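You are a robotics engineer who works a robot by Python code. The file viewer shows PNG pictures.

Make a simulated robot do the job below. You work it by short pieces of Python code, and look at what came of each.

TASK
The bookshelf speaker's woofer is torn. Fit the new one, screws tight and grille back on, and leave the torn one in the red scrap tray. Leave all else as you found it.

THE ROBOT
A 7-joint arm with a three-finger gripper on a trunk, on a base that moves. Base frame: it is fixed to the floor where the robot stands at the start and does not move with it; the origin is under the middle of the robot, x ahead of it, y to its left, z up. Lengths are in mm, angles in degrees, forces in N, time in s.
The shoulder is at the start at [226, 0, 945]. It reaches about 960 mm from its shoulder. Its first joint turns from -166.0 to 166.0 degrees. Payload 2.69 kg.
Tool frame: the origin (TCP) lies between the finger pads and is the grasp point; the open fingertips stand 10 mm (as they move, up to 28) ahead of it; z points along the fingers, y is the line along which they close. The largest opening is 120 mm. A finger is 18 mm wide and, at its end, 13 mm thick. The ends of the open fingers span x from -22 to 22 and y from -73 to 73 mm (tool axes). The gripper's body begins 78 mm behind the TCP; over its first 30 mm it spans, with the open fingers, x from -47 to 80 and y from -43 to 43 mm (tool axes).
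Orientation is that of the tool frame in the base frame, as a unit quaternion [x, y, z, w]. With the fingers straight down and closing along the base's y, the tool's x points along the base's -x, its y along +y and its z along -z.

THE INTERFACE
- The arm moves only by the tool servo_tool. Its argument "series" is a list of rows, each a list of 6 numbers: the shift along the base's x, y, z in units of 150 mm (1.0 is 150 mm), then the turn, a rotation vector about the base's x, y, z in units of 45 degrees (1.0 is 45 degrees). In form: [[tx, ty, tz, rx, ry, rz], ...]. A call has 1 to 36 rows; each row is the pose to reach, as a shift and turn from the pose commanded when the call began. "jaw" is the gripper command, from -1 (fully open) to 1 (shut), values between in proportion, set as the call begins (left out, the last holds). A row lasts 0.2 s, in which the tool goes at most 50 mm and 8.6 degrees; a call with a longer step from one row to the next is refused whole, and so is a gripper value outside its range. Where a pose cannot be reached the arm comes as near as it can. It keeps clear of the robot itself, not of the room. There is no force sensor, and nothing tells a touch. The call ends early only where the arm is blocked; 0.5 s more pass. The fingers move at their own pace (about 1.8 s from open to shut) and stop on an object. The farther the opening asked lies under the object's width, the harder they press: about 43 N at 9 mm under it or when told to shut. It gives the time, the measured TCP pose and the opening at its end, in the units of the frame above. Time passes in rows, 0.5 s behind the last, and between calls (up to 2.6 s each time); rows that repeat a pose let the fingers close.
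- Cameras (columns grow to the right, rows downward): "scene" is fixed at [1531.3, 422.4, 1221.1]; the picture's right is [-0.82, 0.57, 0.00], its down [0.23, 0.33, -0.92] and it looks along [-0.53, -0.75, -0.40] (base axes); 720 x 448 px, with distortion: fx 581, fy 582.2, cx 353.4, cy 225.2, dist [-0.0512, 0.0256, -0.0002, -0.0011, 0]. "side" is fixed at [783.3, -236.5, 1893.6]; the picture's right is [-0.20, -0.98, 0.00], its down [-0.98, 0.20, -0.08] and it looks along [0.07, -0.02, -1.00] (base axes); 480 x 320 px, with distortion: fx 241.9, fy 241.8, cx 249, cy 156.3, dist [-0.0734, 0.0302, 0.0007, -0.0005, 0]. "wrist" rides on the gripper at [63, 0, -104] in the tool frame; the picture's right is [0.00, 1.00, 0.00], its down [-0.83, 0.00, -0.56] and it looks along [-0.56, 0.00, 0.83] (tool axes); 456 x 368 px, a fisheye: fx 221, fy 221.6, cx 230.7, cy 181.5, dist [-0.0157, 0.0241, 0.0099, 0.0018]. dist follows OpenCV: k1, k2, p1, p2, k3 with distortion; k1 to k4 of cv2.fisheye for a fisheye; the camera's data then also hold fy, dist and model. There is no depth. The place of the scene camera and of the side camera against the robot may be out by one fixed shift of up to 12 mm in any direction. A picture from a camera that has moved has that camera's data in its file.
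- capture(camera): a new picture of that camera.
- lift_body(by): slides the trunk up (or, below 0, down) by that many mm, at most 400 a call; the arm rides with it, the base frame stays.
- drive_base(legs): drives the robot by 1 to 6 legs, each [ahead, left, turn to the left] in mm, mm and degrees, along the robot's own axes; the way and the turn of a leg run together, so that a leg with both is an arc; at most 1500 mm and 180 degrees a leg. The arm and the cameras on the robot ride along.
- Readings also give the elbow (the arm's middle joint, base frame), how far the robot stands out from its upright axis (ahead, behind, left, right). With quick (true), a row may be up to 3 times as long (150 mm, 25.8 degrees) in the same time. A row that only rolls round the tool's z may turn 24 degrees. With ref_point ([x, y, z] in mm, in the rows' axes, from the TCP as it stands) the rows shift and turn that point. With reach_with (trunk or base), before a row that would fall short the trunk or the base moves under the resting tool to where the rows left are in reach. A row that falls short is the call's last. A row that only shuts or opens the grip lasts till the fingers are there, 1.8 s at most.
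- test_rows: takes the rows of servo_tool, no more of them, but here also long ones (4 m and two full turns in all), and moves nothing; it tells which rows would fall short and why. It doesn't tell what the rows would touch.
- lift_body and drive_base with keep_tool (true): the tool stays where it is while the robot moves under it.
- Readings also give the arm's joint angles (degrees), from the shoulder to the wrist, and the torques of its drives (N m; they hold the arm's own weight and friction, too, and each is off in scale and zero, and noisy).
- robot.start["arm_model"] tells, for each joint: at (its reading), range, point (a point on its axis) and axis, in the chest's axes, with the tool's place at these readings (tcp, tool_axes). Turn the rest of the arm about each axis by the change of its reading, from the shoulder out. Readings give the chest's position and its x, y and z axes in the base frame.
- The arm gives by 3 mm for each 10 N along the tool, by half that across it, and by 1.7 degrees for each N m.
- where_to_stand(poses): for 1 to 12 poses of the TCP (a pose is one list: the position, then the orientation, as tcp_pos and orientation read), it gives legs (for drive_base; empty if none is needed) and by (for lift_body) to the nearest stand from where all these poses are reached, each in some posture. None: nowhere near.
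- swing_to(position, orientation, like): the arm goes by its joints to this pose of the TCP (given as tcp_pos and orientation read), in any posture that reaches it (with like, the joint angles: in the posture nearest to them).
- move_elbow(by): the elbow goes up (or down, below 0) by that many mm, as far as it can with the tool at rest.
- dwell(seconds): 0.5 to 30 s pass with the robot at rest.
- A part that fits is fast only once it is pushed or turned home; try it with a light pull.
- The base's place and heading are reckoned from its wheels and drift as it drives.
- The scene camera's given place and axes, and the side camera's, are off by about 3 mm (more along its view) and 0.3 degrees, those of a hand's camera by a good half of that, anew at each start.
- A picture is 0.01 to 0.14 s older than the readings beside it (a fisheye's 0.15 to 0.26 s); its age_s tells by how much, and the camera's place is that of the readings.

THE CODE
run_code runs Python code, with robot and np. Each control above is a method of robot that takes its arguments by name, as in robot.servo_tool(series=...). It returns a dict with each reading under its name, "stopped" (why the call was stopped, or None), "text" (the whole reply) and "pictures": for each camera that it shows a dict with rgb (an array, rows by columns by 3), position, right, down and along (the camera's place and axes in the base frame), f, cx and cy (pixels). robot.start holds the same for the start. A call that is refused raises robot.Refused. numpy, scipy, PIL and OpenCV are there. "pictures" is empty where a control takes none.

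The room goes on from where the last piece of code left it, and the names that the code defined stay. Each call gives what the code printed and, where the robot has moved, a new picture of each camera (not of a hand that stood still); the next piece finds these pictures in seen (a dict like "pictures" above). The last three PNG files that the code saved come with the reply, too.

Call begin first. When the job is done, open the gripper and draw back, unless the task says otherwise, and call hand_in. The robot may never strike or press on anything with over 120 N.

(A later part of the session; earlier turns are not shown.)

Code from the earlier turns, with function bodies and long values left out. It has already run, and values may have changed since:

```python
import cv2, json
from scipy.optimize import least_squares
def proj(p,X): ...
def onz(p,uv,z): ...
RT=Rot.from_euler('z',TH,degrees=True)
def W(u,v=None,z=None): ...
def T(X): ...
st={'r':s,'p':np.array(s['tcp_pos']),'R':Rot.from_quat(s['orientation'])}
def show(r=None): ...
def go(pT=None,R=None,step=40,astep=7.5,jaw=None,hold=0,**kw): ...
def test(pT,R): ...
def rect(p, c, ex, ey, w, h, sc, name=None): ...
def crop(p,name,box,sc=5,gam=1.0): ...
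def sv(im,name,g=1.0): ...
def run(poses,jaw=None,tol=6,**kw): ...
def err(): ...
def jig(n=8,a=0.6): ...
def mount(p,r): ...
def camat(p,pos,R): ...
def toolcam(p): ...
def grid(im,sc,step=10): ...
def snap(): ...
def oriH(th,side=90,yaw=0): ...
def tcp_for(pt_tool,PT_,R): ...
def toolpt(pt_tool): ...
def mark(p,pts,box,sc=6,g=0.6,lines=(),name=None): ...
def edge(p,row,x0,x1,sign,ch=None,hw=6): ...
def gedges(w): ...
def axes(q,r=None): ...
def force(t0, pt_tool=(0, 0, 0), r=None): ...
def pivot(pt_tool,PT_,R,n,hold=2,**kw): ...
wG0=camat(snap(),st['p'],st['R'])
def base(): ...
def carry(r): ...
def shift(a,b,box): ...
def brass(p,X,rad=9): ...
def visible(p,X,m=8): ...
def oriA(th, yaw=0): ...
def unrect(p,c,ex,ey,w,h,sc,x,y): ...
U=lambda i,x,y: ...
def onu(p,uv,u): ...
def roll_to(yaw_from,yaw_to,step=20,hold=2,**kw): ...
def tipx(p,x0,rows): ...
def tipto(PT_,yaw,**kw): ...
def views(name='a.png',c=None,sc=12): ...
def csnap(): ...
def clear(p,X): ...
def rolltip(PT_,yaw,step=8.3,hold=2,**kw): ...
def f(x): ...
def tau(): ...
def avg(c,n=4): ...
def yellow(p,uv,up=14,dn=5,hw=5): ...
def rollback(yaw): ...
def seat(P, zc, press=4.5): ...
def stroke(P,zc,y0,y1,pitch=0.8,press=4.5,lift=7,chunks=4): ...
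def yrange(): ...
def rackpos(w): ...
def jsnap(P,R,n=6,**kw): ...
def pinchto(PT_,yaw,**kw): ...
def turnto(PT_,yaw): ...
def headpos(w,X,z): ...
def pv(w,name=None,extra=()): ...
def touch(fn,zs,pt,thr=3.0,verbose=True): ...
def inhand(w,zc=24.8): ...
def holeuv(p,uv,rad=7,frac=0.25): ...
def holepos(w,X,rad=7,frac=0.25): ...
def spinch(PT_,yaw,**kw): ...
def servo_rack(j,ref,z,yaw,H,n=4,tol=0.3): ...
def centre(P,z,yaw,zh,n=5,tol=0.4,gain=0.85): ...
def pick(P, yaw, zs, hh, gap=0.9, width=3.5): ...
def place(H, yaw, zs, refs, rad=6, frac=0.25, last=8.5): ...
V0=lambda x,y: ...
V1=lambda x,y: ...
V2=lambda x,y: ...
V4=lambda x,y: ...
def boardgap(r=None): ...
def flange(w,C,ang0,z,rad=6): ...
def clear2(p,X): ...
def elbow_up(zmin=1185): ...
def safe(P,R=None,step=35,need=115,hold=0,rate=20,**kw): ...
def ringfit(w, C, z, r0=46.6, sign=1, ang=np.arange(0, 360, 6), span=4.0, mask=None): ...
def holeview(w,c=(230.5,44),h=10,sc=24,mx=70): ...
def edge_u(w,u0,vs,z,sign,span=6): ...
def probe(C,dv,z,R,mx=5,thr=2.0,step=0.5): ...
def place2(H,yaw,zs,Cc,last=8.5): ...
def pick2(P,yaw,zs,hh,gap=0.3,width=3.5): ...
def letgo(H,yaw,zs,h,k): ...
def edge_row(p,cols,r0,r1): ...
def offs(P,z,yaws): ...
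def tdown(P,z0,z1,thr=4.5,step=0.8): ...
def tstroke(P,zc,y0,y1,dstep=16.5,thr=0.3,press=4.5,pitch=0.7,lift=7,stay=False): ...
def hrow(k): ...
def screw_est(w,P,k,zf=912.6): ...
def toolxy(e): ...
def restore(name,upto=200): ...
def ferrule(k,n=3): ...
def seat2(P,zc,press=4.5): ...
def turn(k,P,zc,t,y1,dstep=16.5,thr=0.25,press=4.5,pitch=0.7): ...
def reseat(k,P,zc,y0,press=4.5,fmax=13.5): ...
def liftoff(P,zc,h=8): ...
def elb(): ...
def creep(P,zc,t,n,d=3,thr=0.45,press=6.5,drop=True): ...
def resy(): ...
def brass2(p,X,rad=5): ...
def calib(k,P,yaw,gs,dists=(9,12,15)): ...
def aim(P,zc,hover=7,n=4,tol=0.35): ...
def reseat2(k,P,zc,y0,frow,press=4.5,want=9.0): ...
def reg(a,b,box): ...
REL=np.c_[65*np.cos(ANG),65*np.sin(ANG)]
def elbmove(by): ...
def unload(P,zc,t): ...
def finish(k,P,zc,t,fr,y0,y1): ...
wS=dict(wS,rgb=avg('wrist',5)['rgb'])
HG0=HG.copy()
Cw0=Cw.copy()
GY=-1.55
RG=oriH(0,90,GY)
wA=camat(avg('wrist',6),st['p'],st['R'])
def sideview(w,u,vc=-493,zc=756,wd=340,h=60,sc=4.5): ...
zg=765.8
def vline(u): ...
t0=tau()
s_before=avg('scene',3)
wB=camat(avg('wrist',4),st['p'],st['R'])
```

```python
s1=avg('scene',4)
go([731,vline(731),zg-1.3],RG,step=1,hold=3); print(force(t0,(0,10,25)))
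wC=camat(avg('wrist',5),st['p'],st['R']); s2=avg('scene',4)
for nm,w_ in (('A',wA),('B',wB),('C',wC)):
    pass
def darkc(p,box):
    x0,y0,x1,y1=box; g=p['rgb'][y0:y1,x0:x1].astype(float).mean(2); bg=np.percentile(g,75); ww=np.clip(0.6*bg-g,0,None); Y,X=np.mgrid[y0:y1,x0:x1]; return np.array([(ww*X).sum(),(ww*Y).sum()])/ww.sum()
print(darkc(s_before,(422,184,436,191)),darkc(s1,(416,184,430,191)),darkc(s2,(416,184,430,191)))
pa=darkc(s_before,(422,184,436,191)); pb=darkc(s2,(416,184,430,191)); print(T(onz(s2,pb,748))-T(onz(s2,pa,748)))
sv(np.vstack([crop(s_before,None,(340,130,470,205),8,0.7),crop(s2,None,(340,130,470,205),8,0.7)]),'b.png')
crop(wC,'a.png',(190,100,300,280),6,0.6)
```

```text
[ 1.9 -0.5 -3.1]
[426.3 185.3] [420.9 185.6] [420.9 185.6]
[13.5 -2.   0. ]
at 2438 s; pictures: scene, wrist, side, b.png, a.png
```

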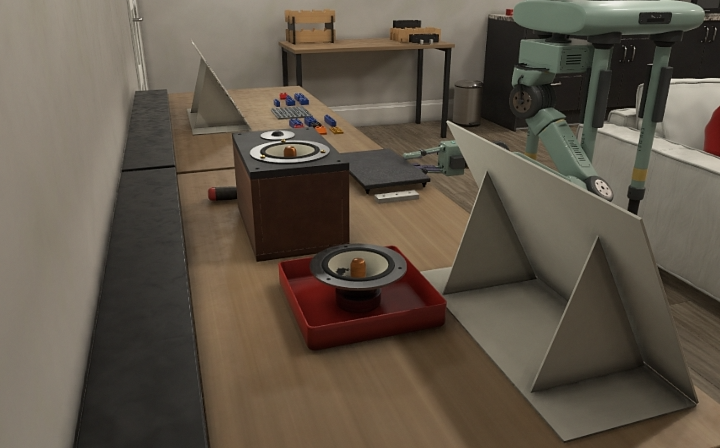

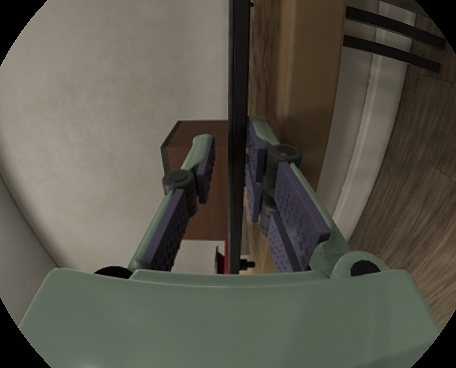

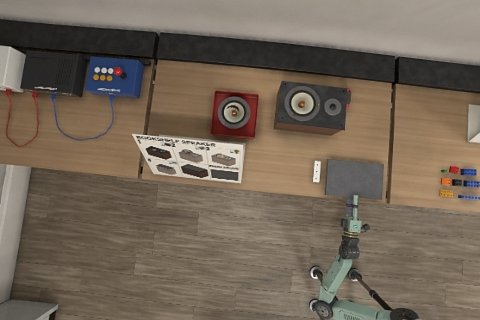

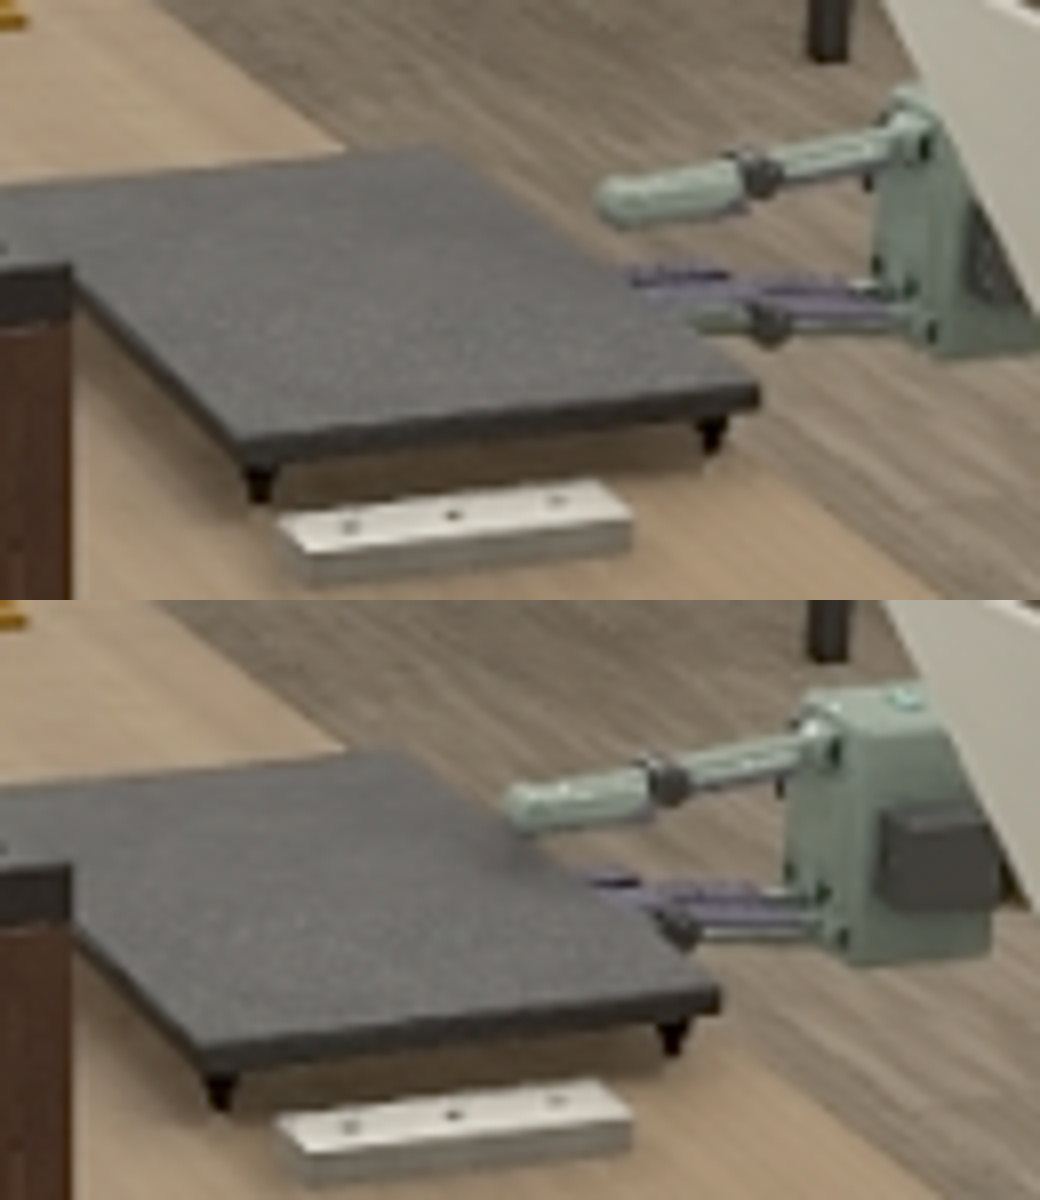

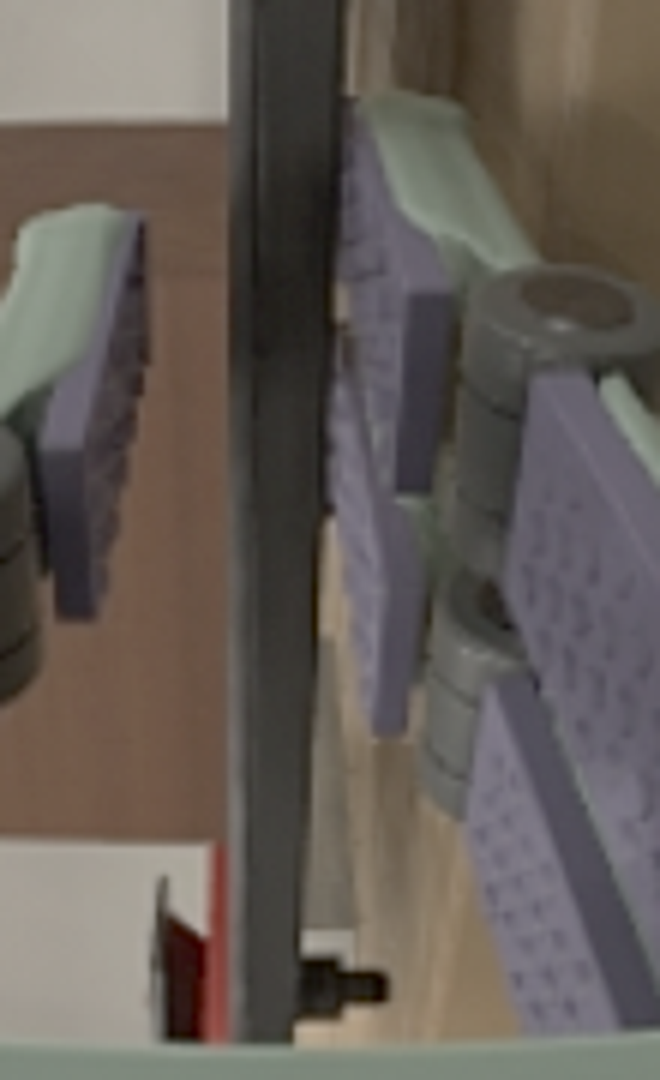

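```python
for u in (731,733,735,737):
    go([u,vline(u),zg-0.8],RG,step=1,hold=2); s3=avg('scene',3); pb=darkc(s3,(414,184,428,191)); print(u,force(t0,(0,10,25)),err()[0],pb.round(2).tolist(),(T(onz(s3,pb,748))-T(onz(s3,pa,748))).round(1))
wC=camat(avg('wrist',5),st['p'],st['R']); crop(wC,'a.png',(190,100,300,280),6,0.6)
```

```text
731 [ 3.3 -0.4 -3. ] [-1.  -0.1  1.1] [420.3, 185.4] [14.3 -3.8  0. ]
733 [ 2.2  0.7 -3.2] [-1.3 -1.6  1.4] [419.85, 185.42] [15.4 -3.9  0. ]
735 [ 2.3  0.3 -3.1] [-1.7 -1.6  1. ] [419.7, 185.4] [15.7 -4.2  0. ]
737 [ 2.2  0.7 -2.8] [-1.9 -1.4  1.1] [419.13, 185.48] [17.3 -4.1  0. ]
at 2442 s; pictures: scene, wrist, side, a.png
```

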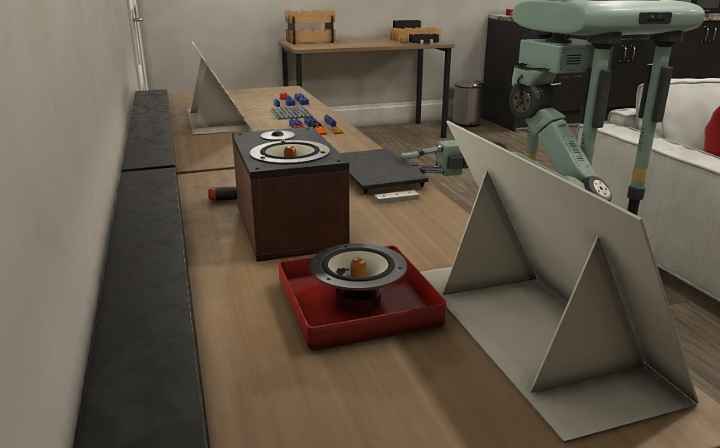

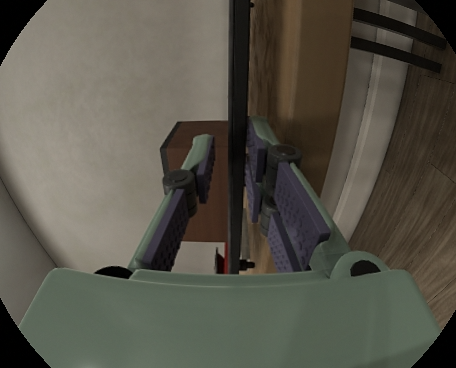

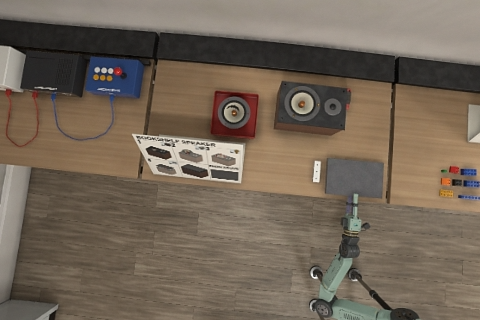

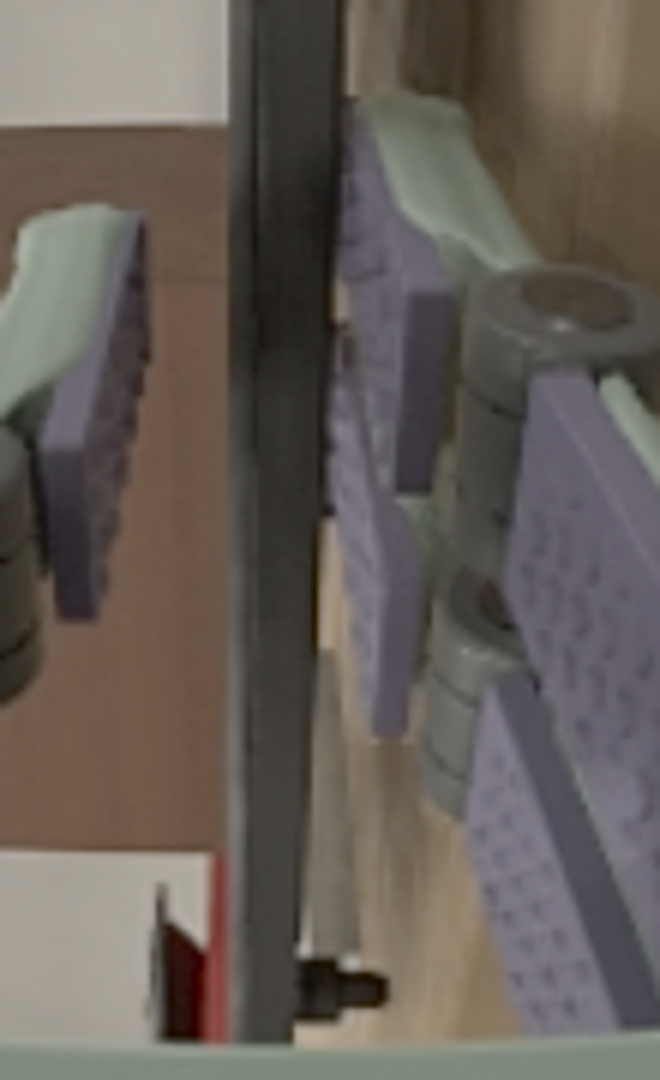

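```python
r=run([(st['p'],st['R'])]*6,jaw=1.0,tol=8); show(); print(force(t0,(0,0,25))); w1=camat(avg('wrist',3),st['p'],st['R'])
go([737,vline(737),775],RG,step=2,hold=3); show(); print(force(t0,(0,0,25))); w2=camat(avg('wrist',3),st['p'],st['R'])
s2=avg('scene',3); crop(s2,'b.png',(340,130,470,205),8,0.7)
sv(np.hstack([crop(w_,None,(205,0,275,280),4,0.6) for w_ in (wC,w1,w2,wG0)]),'a.png')
```

```text
t 2444.4 T [ 737.6 -493.2  765.2] ypr [ 88.3  -0.2 -89.6] grip 11.0 stopped None
   q [-106.7, 48.2, 85.5, 128.6, 143.8, 29.4, 71.5] tau [0.43, 13.96, -7.24, 5.75, 0.29, -2.78, -0.06] elbowT [ 176.1 -448.6  617.7]
[1.4 0.2 2. ]
t 2446.1 T [ 737.4 -492.8  774.8] ypr [ 88.2  -0.3 -89.7] grip 11.0 stopped None
   q [-105.8, 49.6, 84.0, 129.1, 143.9, 30.4, 69.6] tau [0.37, 14.23, -7.33, 5.21, 0.32, -2.77, -0.06] elbowT [ 174.7 -440.9  622.8]
[2.8 0.6 2.1]
at 2446 s; pictures: scene, wrist, side, b.png, a.png
```

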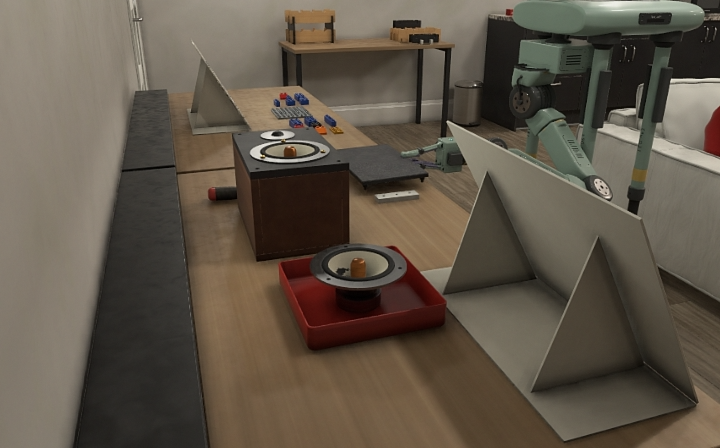

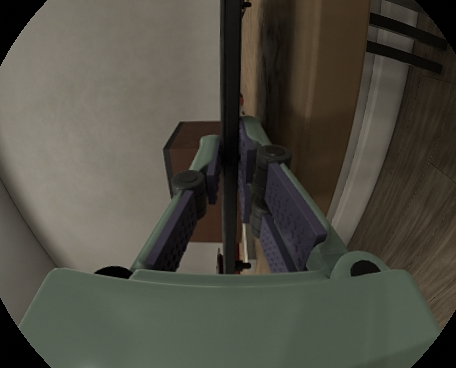

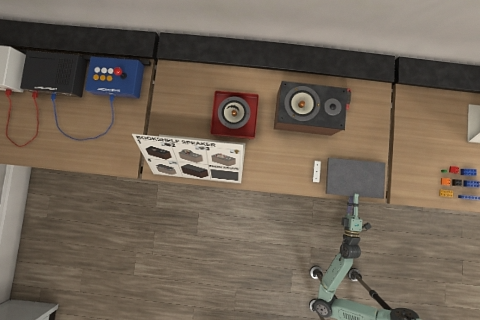

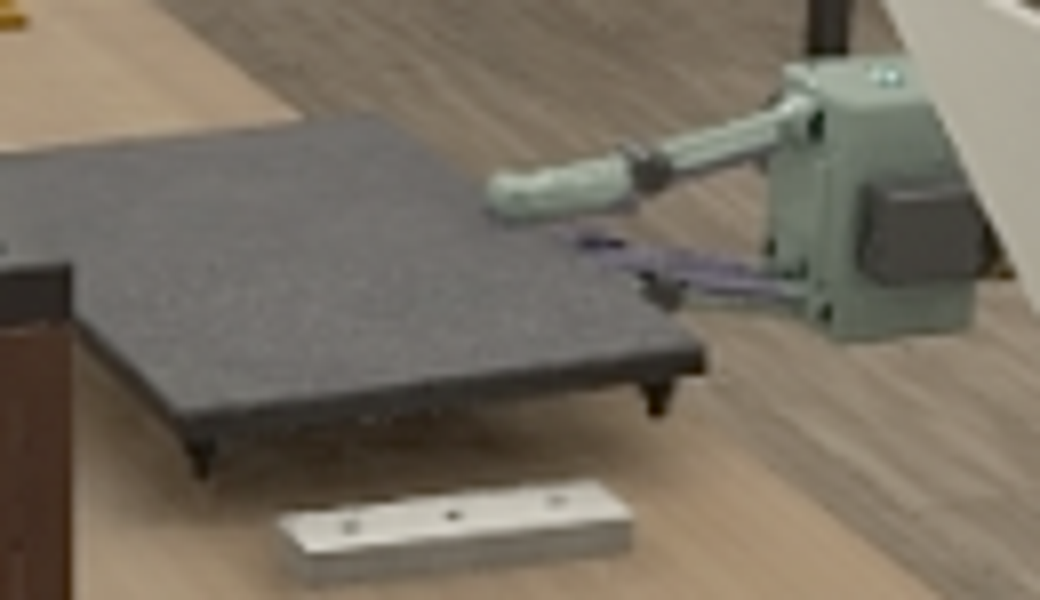

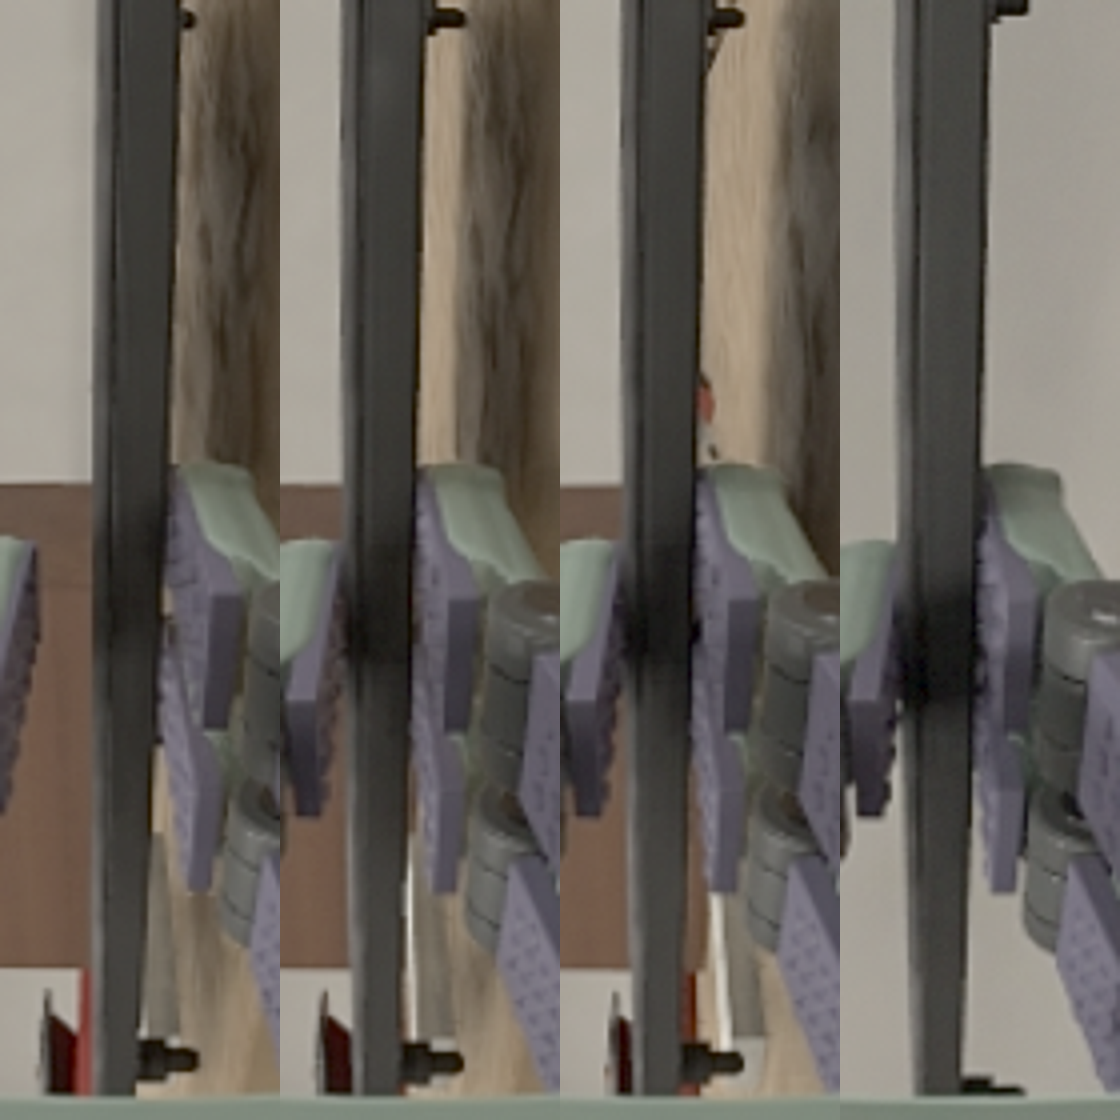

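```python
go([735,vline(735),830],RG,step=10,hold=2); 
wH=camat(avg('wrist',8),st['p'],st['R']); tw=toolcam(wH)
sv(np.hstack([crop(wH,None,(232,0,262,20),24,0.7),crop(wH,None,(228,256,258,276),24,0.7)]),'a.png')
crop(wH,'b.png',(215,120,285,220),9,0.6)
def pegrow(p,cols,rows):
    g=p['rgb'][rows[0]:rows[1],cols[0]:cols[1]].astype(float).mean(2).mean(1); bg=np.linspace(g[:2].mean(),g[-2:].mean(),len(g)); ww=np.clip(1-g/bg,0,None); return rows[0]+(ww*np.arange(len(g))).sum()/ww.sum()
print(wH['rgb'][0:11,238:255].mean(2).round(0)); print(wH['rgb'][258:274,234:255].mean(2).round(0))
```

```text
[[ 40.  31.  18.  24.  24.  12.  72. 113. 105. 102. 102. 102.  90.  73.  78.  62.  51.]
 [ 41.  31.  19.  25.  24.  12.  68. 119. 113. 109. 109. 109.  83.  68.  72.  68.  50.]
 [ 41.  32.  20.  24.  24.  11.   8.  11.   9.  10.  11.  29.  56.  69.  70.  68.  51.]
 [ 41.  32.  20.  27.  21.  13.  10.  12.  10.  10.  10.   8.  10.  46.  69.  69.  48.]
 [ 41.  32.  20.  24.  17.   8.   7.  10.  10.  11.  11.   9.  14.  48.  71.  70.  50.]
 [ 40.  32.  20.  23.  13.   5.   4.   7.   6.   8.   8.   6.  15.  46.  70.  71.  51.]
 [ 40.  32.  20.  22.   4.   3.   2.   5.   4.   4.   4.   9.  28.  53.  67.  73.  54.]
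 [ 39.  31.  19.  22.   2.  16.  68.  99.  94.  85.  78.  78.  85.  66.  62.  73.  55.]
 [ 39.  29.  14.  15.   6.  19.  77. 109. 103.  98. 100. 100.  88.  59.  59.  72.  57.]
 [ 38.  30.  22.  59. 109. 103. 106. 105. 101.  96.  94.  97.  88.  58.  63.  73.  57.]
 [ 38.  28.  17.  56. 124. 115. 109. 103. 101.  98.  96.  98.  87.  59.  67.  72.  53.]]
[[24. 18. 13.  6.  8.  8.  9. 15. 27. 37. 42. 43. 41. 38. 36. 36. 34. 32. 30. 26. 25.]
 [25. 18. 12.  9. 10.  9.  9. 10. 14. 23. 31. 41. 43. 40. 38. 37. 35. 34. 32. 29. 27.]
 [29. 17.  9.  8. 11.  9.  9.  9.  9. 10. 14. 39. 45. 41. 39. 39. 37. 37. 33. 30. 28.]
 [28. 13.  3.  4.  5.  5.  6.  5.  6.  7. 10. 40. 46. 42. 40. 39. 39. 38. 34. 31. 29.]
 [25. 10.  2.  4.  4.  5.  6.  6.  7.  8. 15. 35. 37. 33. 33. 32. 39. 38. 35. 32. 29.]
 [26. 11.  3.  5.  5.  7.  7.  8.  7.  3.  6.  8.  7.  8.  8. 12. 30. 38. 38. 33. 30.]
 [26. 11.  2.  5.  5.  7.  8.  7.  8.  6.  9. 10. 10.  9. 10.  9. 10. 35. 38. 34. 31.]
 [28. 12.  3.  5.  7.  9.  9. 10.  9.  9. 12. 12. 12. 11. 12. 13.  9. 36. 39. 34. 31.]
 [24. 11.  4.  8. 10. 14. 14. 13. 13. 15. 17. 16. 15. 14. 14. 15. 10. 38. 39. 34. 31.]
 [22. 11.  7. 12. 14. 17. 17. 16. 16. 17. 19. 18. 17. 16. 15. 17. 22. 40. 39. 35. 32.]
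 [22. 12. 10. 14. 17. 19. 19. 20. 20. 19. 21. 19. 26. 27. 27. 32. 41. 43. 39. 36. 32.]
 [22. 12. 11. 14. 17. 19. 19. 20. 17. 13. 13. 29. 43. 46. 44. 44. 47. 43. 41. 37. 34.]
 [21. 19. 18. 15. 18. 20. 21. 21. 16.  8.  7. 33. 51. 55. 51. 48. 47. 44. 41. 38. 35.]
 [27. 40. 35. 13. 15. 15. 17. 16. 14.  9.  7. 27. 49. 53. 51. 47. 46. 43. 42. 39. 35.]
 [46. 69. 49.  4.  3.  3.  3.  3.  4.  3.  6. 21. 47. 51. 49. 46. 44. 41. 40. 36. 32.]
 [48. 68. 53. 17. 18. 18. 19. 21. 20. 19. 21. 34. 55. 59. 58. 56. 55. 54. 53. 52. 49.]]
at 2448 s; pictures: scene, wrist, side, a.png, b.png
```

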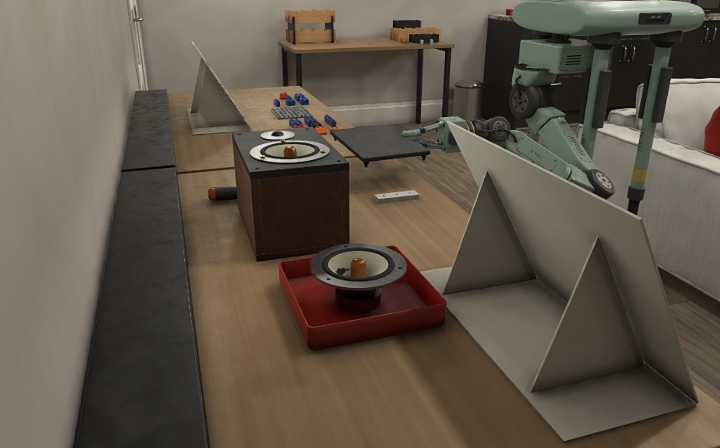

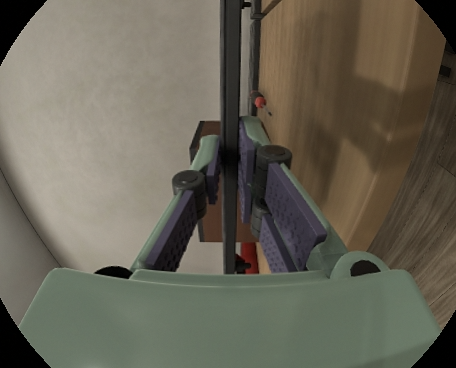

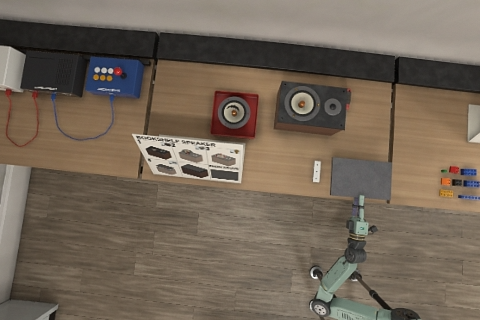

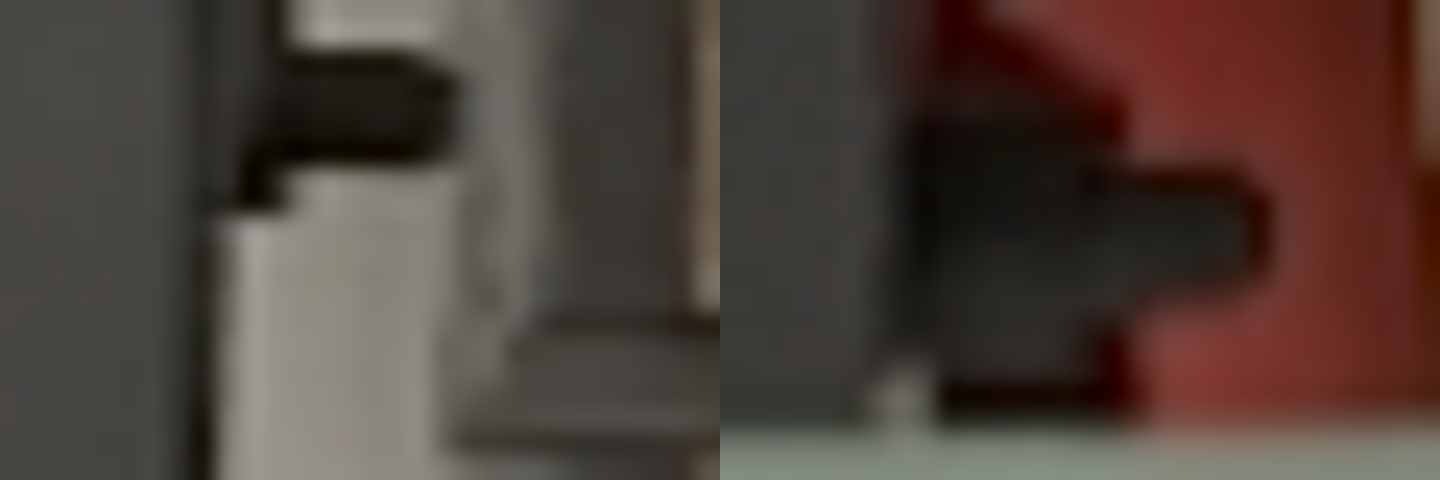

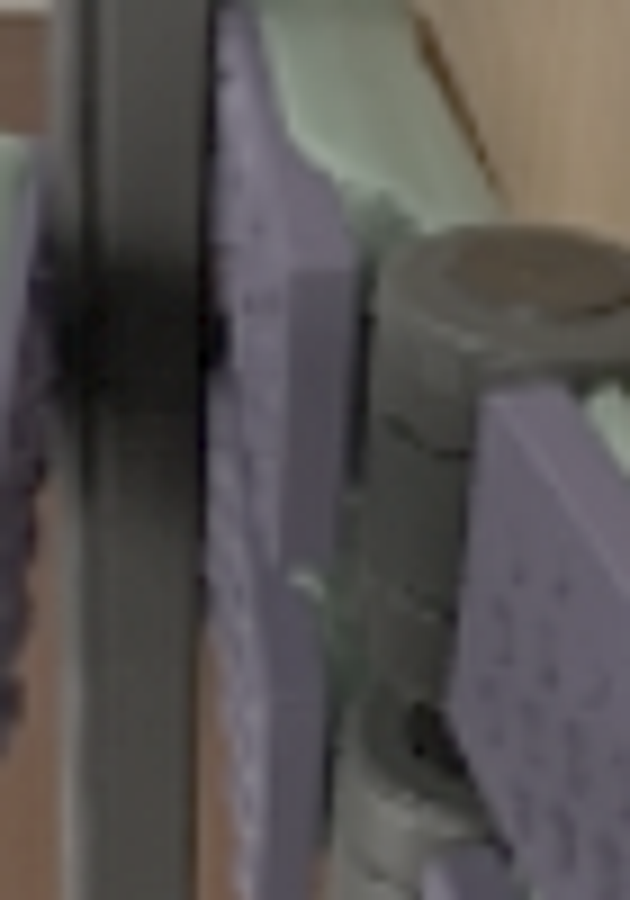

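```python
def pins_tool(x0,z0,dl,y=17):
    c,s_=np.cos(np.radians(dl)),np.sin(np.radians(dl))
    # order: far-left, near-left, near-right, far-right ; tool x = right, z = far ; dl>0 = anticlockwise from above
    L=np.array([[-123.8,73],[-123.8,-73],[123.8,-73],[123.8,73]])
    return np.c_[x0+c*L[:,0]-s_*L[:,1],np.full(4,y),z0+s_*L[:,0]+c*L[:,1]]
for dl in (-0.5,0,0.5):
    o=least_squares(lambda x:[proj(tw,W(pins_tool(*x,dl)[3]))[1]-4.05,proj(tw,W(pins_tool(*x,dl)[1]))[1]-265.4],[0,98])
    print(dl,o.x.round(2),proj(tw,W(pins_tool(*o.x,dl))).round(1).tolist())
sd=avg('side',8)
im=rect(sd,[835,-495,835],[0,-1,0],[-1,0,0],340,240,3); sv(grid(im,3,20),'a.png',0.8)
def line_fit(p,c,d,n_,half,z,span=10,ch=0,sign=1):
    # edge along direction d through c, normal n_ (pointing outwards): dark inside, light outside
    g=p['rgb'][...,ch].astype(np.float32); out=[]
    for a in half:
        tt=np.arange(-span,span+.01,0.5); X=np.array(c,float)[:2]+a*np.array(d,float)+tt[:,None]*np.array(n_,float); uv=proj(p,W(np.c_[X,np.full(len(tt),z)])).astype(np.float32)
        pr=cv2.remap(g,uv[None,:,0],uv[None,:,1],cv2.INTER_LINEAR)[0]; lo,hi=pr[:5].mean(),pr[-5:].mean()
        if (hi-lo)*sign<12: continue
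        out.append([a,span-np.clip((pr-lo)/(hi-lo),0,1).sum()*0.5+0.25])
    out=np.array(out); k=np.polyfit(out[:,0],out[:,1],1); return round(float(k[1]),2),round(float(np.degrees(np.arctan(k[0]))),2),len(out),round(float(np.std(out[:,1]-np.polyval(k,out[:,0]))),2)
print(toolpt([0,0,98]))
```

```text
-0.5 [-4.3 96.5] [[241.2, 183.6], [246.4, 265.4], [262.9, -44.7], [245.4, 4.0]]
0 [-3.5 96.5] [[241.2, 183.8], [246.5, 265.4], [262.6, -46.4], [245.3, 4.1]]
0.5 [-2.6 96.6] [[241.2, 184.1], [246.6, 265.4], [262.4, -48.1], [245.2, 4.0]]
[ 833.  -495.6  830. ]
at 2448 s; pictures: a.png
```

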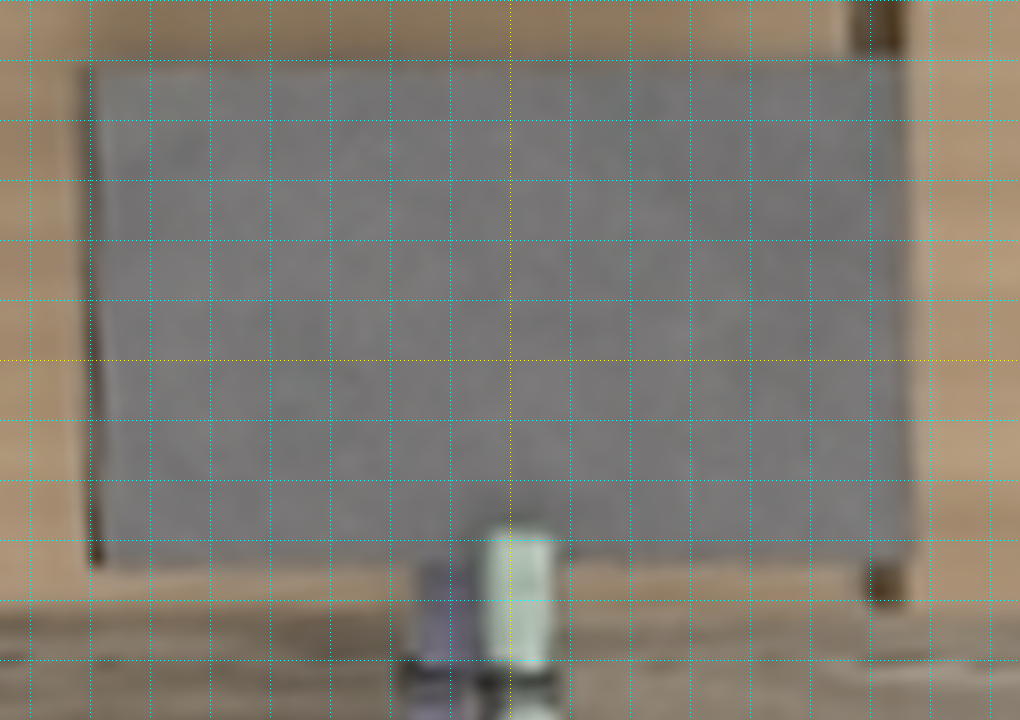

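```python
sSpk=avg('scene',8); sdSpk=avg('side',10)   # bare speaker, for reference
carry(robot.lift_body(by=155))
carry(robot.drive_base(legs=[[0,255,0],[262,0,0]])); print(boardgap())
jig(6); w=camat(avg('wrist',6),st['p'],st['R'])
sv(np.hstack([crop(w,None,(232,0,262,20),16,0.7),crop(w,None,(228,256,258,276),16,0.7)]),'a.png')
print([proj(w,W(h)).round(1).tolist() for h in HG0])
```

```text
t 2450.2 T [ 734.4 -492.4  984.8] ypr [ 88.3  -0.3 -89.8] grip 11.0 stopped None
   q [-101.2, 54.6, 75.6, 130.7, 141.0, 36.0, 64.9] tau [1.23, 17.44, -7.96, 4.04, 0.39, -2.51, -0.11] elbowT [ 193.  -418.8  805.5]
base [  -6.3 -718.1] -17.1 chest z 1005.7 [-586.0, 27.0]
t 2454.5 T [1007.1 -248.7  984.5] ypr [ 87.7  -0.3 -89.8] grip 11.0 stopped None
   q [-101.0, 54.6, 75.5, 130.7, 141.1, 36.1, 64.8] tau [0.73, 16.4, -7.56, 3.74, 0.34, -2.82, -0.06] elbowT [ 468.2 -168.2  805.3]
base [ 269.5 -466.2] -17.6 chest z 1005.9 [-583.0, 30.0]
[452, 300, 281]
resync [ 0.4 -1.2  1.6] [0. 0. 0.]
[[275.0, 182.6], [294.5, 252.7], [342.6, 0.6], [289.7, 21.7]]
at 2458 s; pictures: scene, wrist, side, a.png
```

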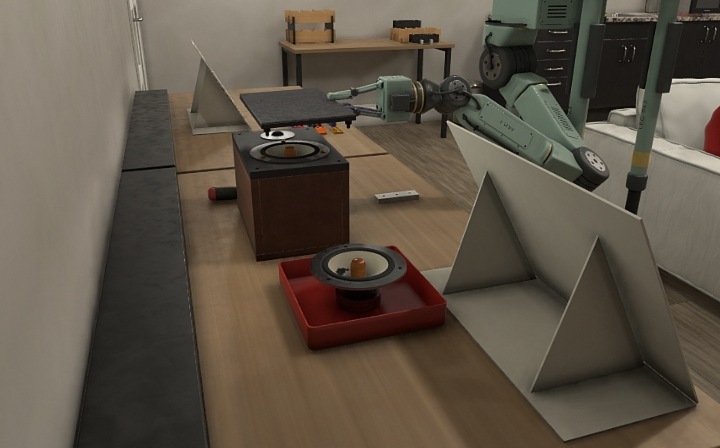

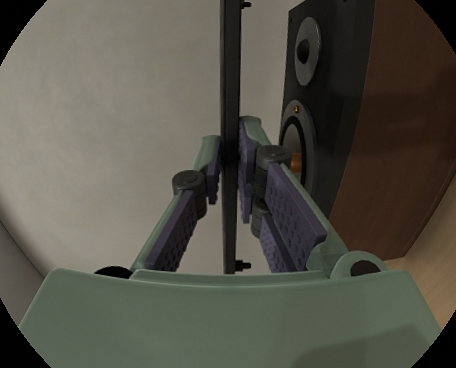

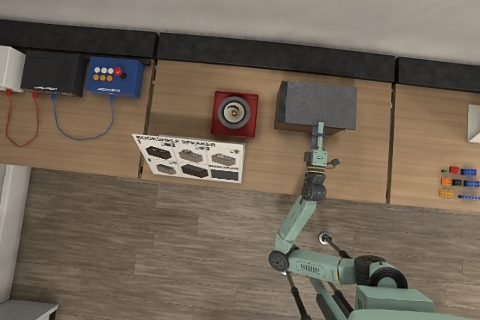

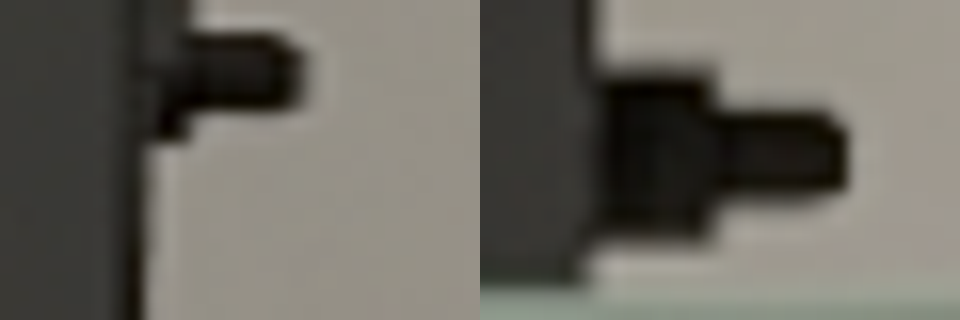

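```python
wI=w; tw=toolcam(wI)
def pinrows(p):
    return pegrow(p,(245,248),(0,10)),pegrow(p,(245,248),(260,271))
pr=pinrows(wI); print(pr)
PF={}
for dl in (0,1,2):
    o=least_squares(lambda x:[proj(tw,W(pins_tool(*x,dl)[3]))[1]-pr[0],proj(tw,W(pins_tool(*x,dl)[1]))[1]-pr[1]],[0,98]); PF[dl]=o.x; print(dl,o.x.round(2))
im=rect(wI,[1130,-260,909.7],[0,-1,0],[-1,0,0],280,220,4); sv(grid(im,4,20),'a.png',0.55)
sd=avg('side',10)
sv(np.hstack([grid(rect(sdSpk,[1130,-236,910],[0,-1,0],[-1,0,0],360,280,2),2,20),grid(rect(sd,[1130,-236,991],[0,-1,0],[-1,0,0],360,280,2),2,20)]),'b.png',0.8)
```

```text
(np.float64(4.107600888528833), np.float64(265.2459840723872))
0 [-3.5 96.8]
1 [-1.7 96.8]
2 [ 0.  96.8]
at 2458 s; pictures: a.png, b.png
```

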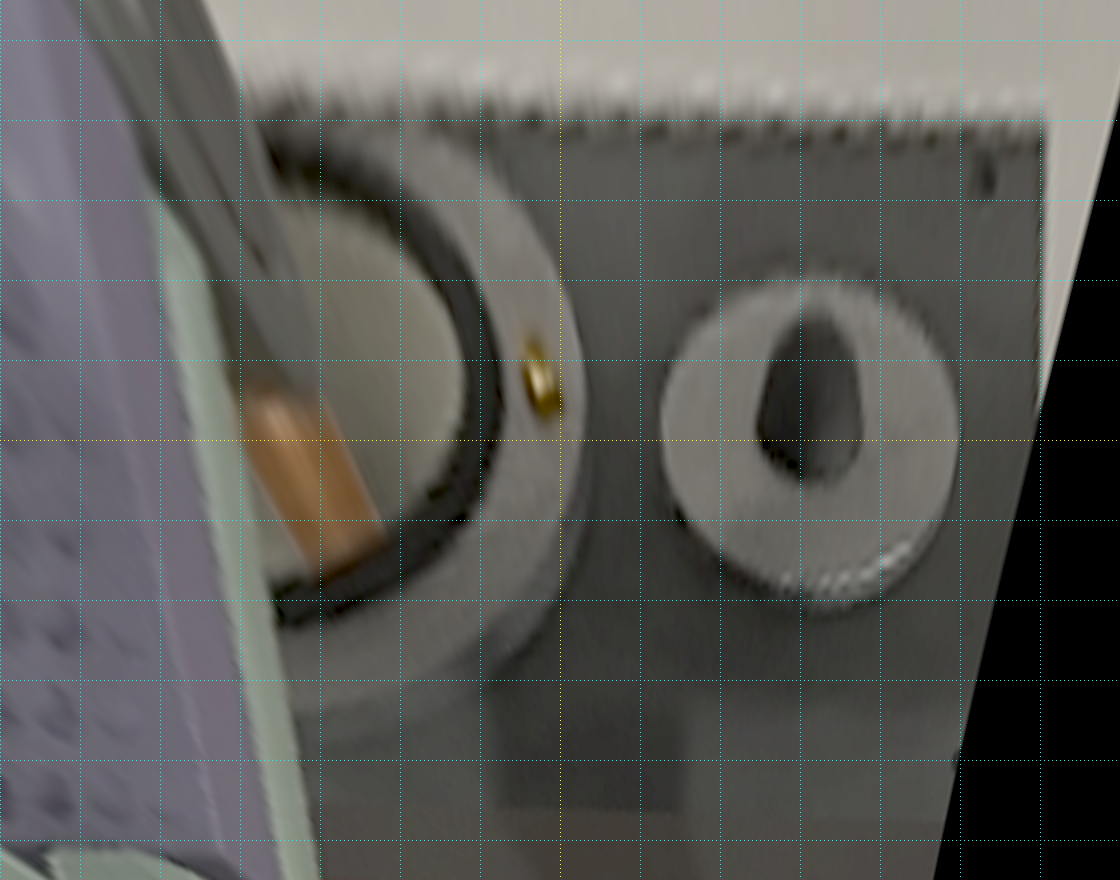

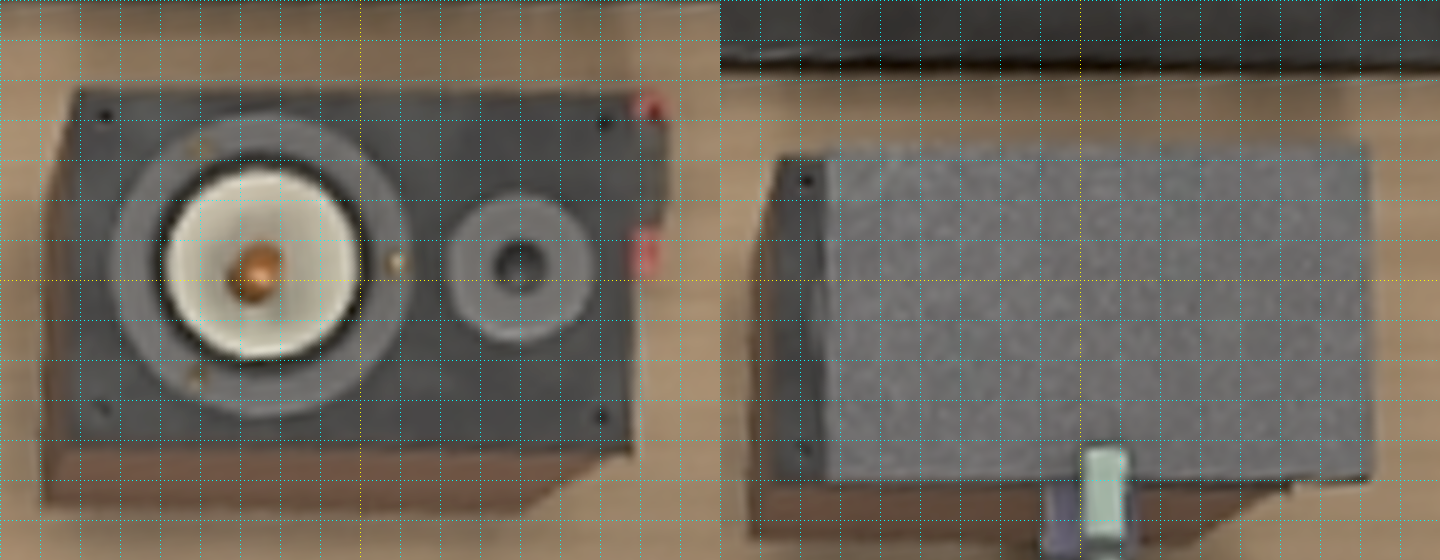

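```python
gy=float((RT.inv()*st['R']*oriH(0,90,0).inv()*RT).as_euler('ZYX',degrees=True)[0]); print('yaw now',gy,T(st['p']))
GPC=np.array([-1.0,0,96.8])   # pin-pattern centre in the tool (mid-plane of the grille)
c_now=toolpt(GPC); print(c_now)
Gc=c_now[:2]+[23.3,12.5]; gy=gy-1.35; print(Gc,gy)
def gto(c,z,yaw,th=0,**kw):
    # c: pin-pattern centre; z: height of the grille's mid-plane at that centre; th: far edge lower by this angle
    R=oriH(th,90,yaw); return go(np.array([c[0],c[1],z])-T(R.apply(GPC)),R,**kw)
print(test(np.array([*Gc,943])-T(oriH(0,90,gy).apply(GPC)),oriH(0,90,gy)))
gto(Gc,975,gy,step=10,hold=1); gto(Gc,943,gy,step=8,hold=2); jig(6); gto(Gc,943,gy,hold=2); show()
def gviews():
    w=camat(avg('wrist',6),st['p'],st['R']); s=avg('scene',6)
    sv(np.hstack([crop(w,None,(236,0,276,30),16,0.5),crop(w,None,(232,248,282,278),16,0.5)]),'a.png')
    sv(np.hstack([crop(s,None,(240,145,280,185),16,0.5),crop(s,None,(318,138,358,178),16,0.5)]),'b.png')
    return w,s
w,s=gviews()
```

```text
yaw now -2.305804882081522 [1007.5 -249.9  986.1]
[1104.3 -252.8  985.7]
[1127.6 -240.3] -3.655804882081522
every row is in reach
resync [-1.2  1.3 -0.4] [ 0.1 -0.2  0.4]
t 2464.6 T [1032.7 -237.3  942.9] ypr [ 86.1   0.1 -90. ] grip 11.0 stopped None
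   q [-101.3, 54.0, 80.6, 124.1, 139.2, 27.8, 70.5] tau [0.36, 16.82, -8.13, 4.91, 0.19, -2.84, -0.08] elbowT [ 468.5 -171.7  802.3]
at 2465 s; pictures: scene, wrist, side, a.png, b.png
```

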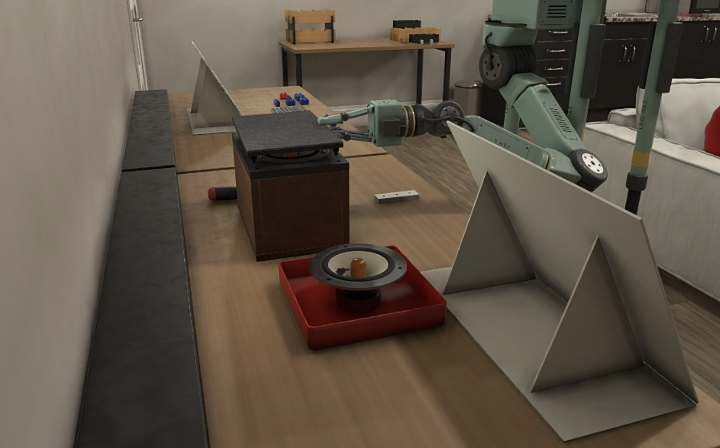

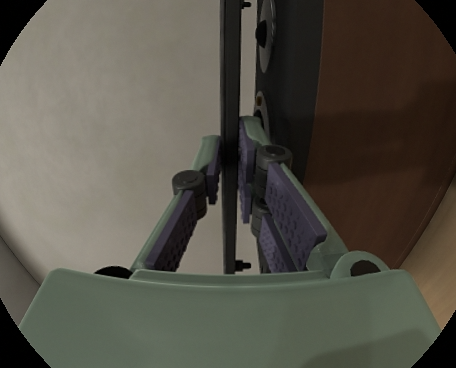

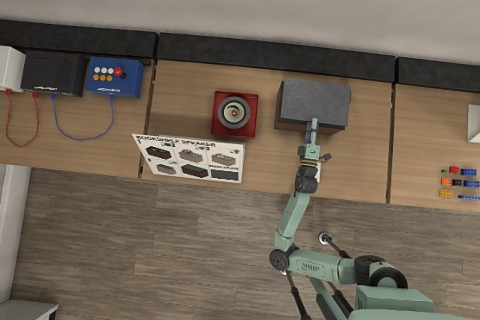

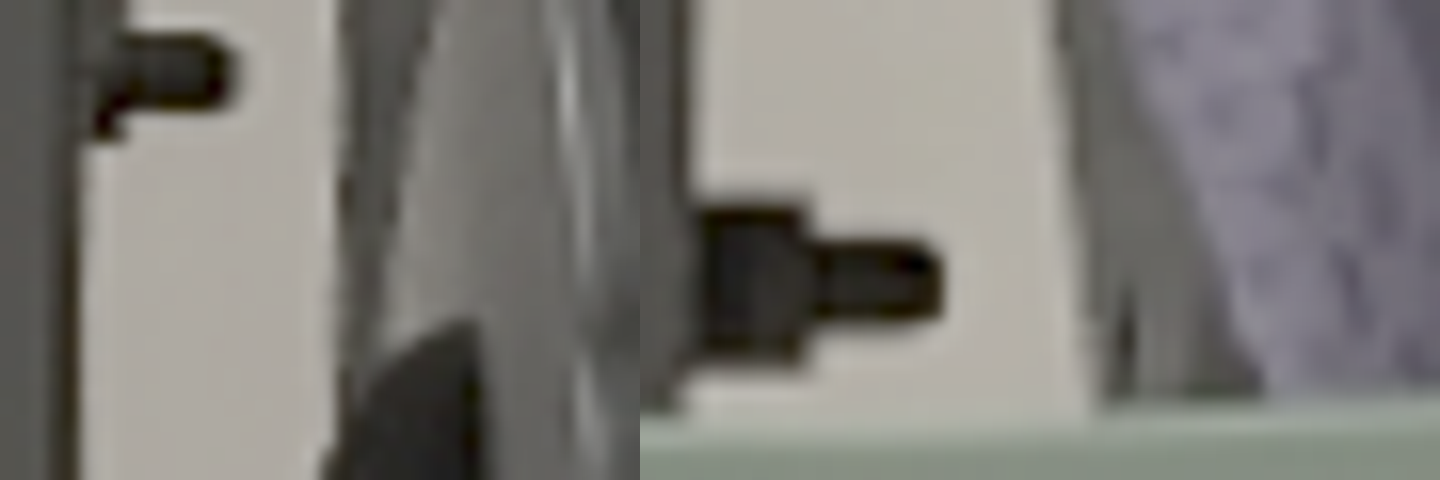

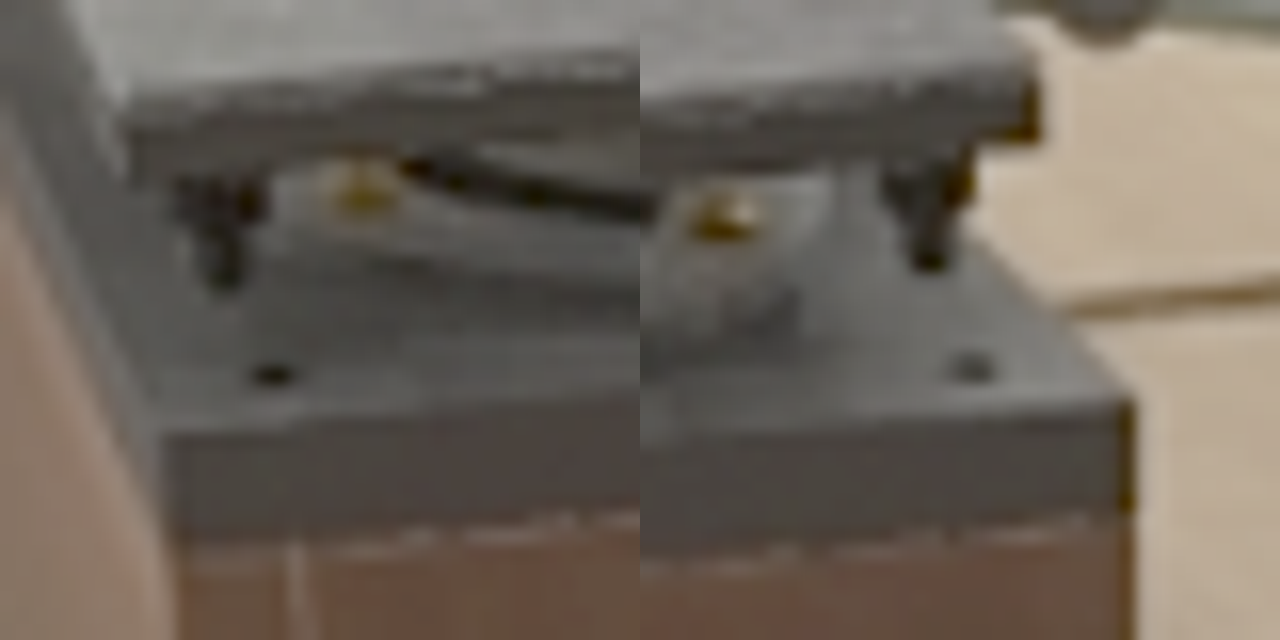

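```python
# cabinet frame: origin at hole-pattern centre, a = right, b = far (same sense as tool x, z)
oc=HG0.mean(0)[:2]; ya=np.radians(-1.8); eb=np.array([np.cos(ya),np.sin(ya)]); ea=np.array([np.sin(ya),-np.cos(ya)])
def cab(X): d_=np.array(X[:2])-oc; return np.array([d_@ea,d_@eb])
t0h=headpos(wS,[*(Cw0+REL[0]),915],915); print('T0',cab(t0h))
twc=T(onz(wS,[316,97],912.5)); rf=ringfit(wS,twc[:2],912.5,r0=13.3,sign=-1,span=3); rf2=ringfit(wS,twc[:2],912.5,r0=36.3,sign=1,span=3); print(rf,rf2,cab(rf[0]),cab(rf2[0]))
print([cab(h).round(1) for h in HG0],'woofer',cab(Cw0))
crop(w,'a.png',(236,0,290,125),9,0.5)
```

```text
T0 [20.   0.1]
(array([1127.2, -320.6,   13.3]), 60, np.float64(0.12)) (array([1127.1, -320.5,   35.8]), 60, np.float64(0.12)) [82.5  0.2] [82.4  0.1]
[array([-123.6,   72.9]), array([-124. ,  -73.1]), array([123.6, -73. ]), array([124. ,  73.2])] woofer [-45.7  -0.6]
at 2465 s; pictures: a.png
```

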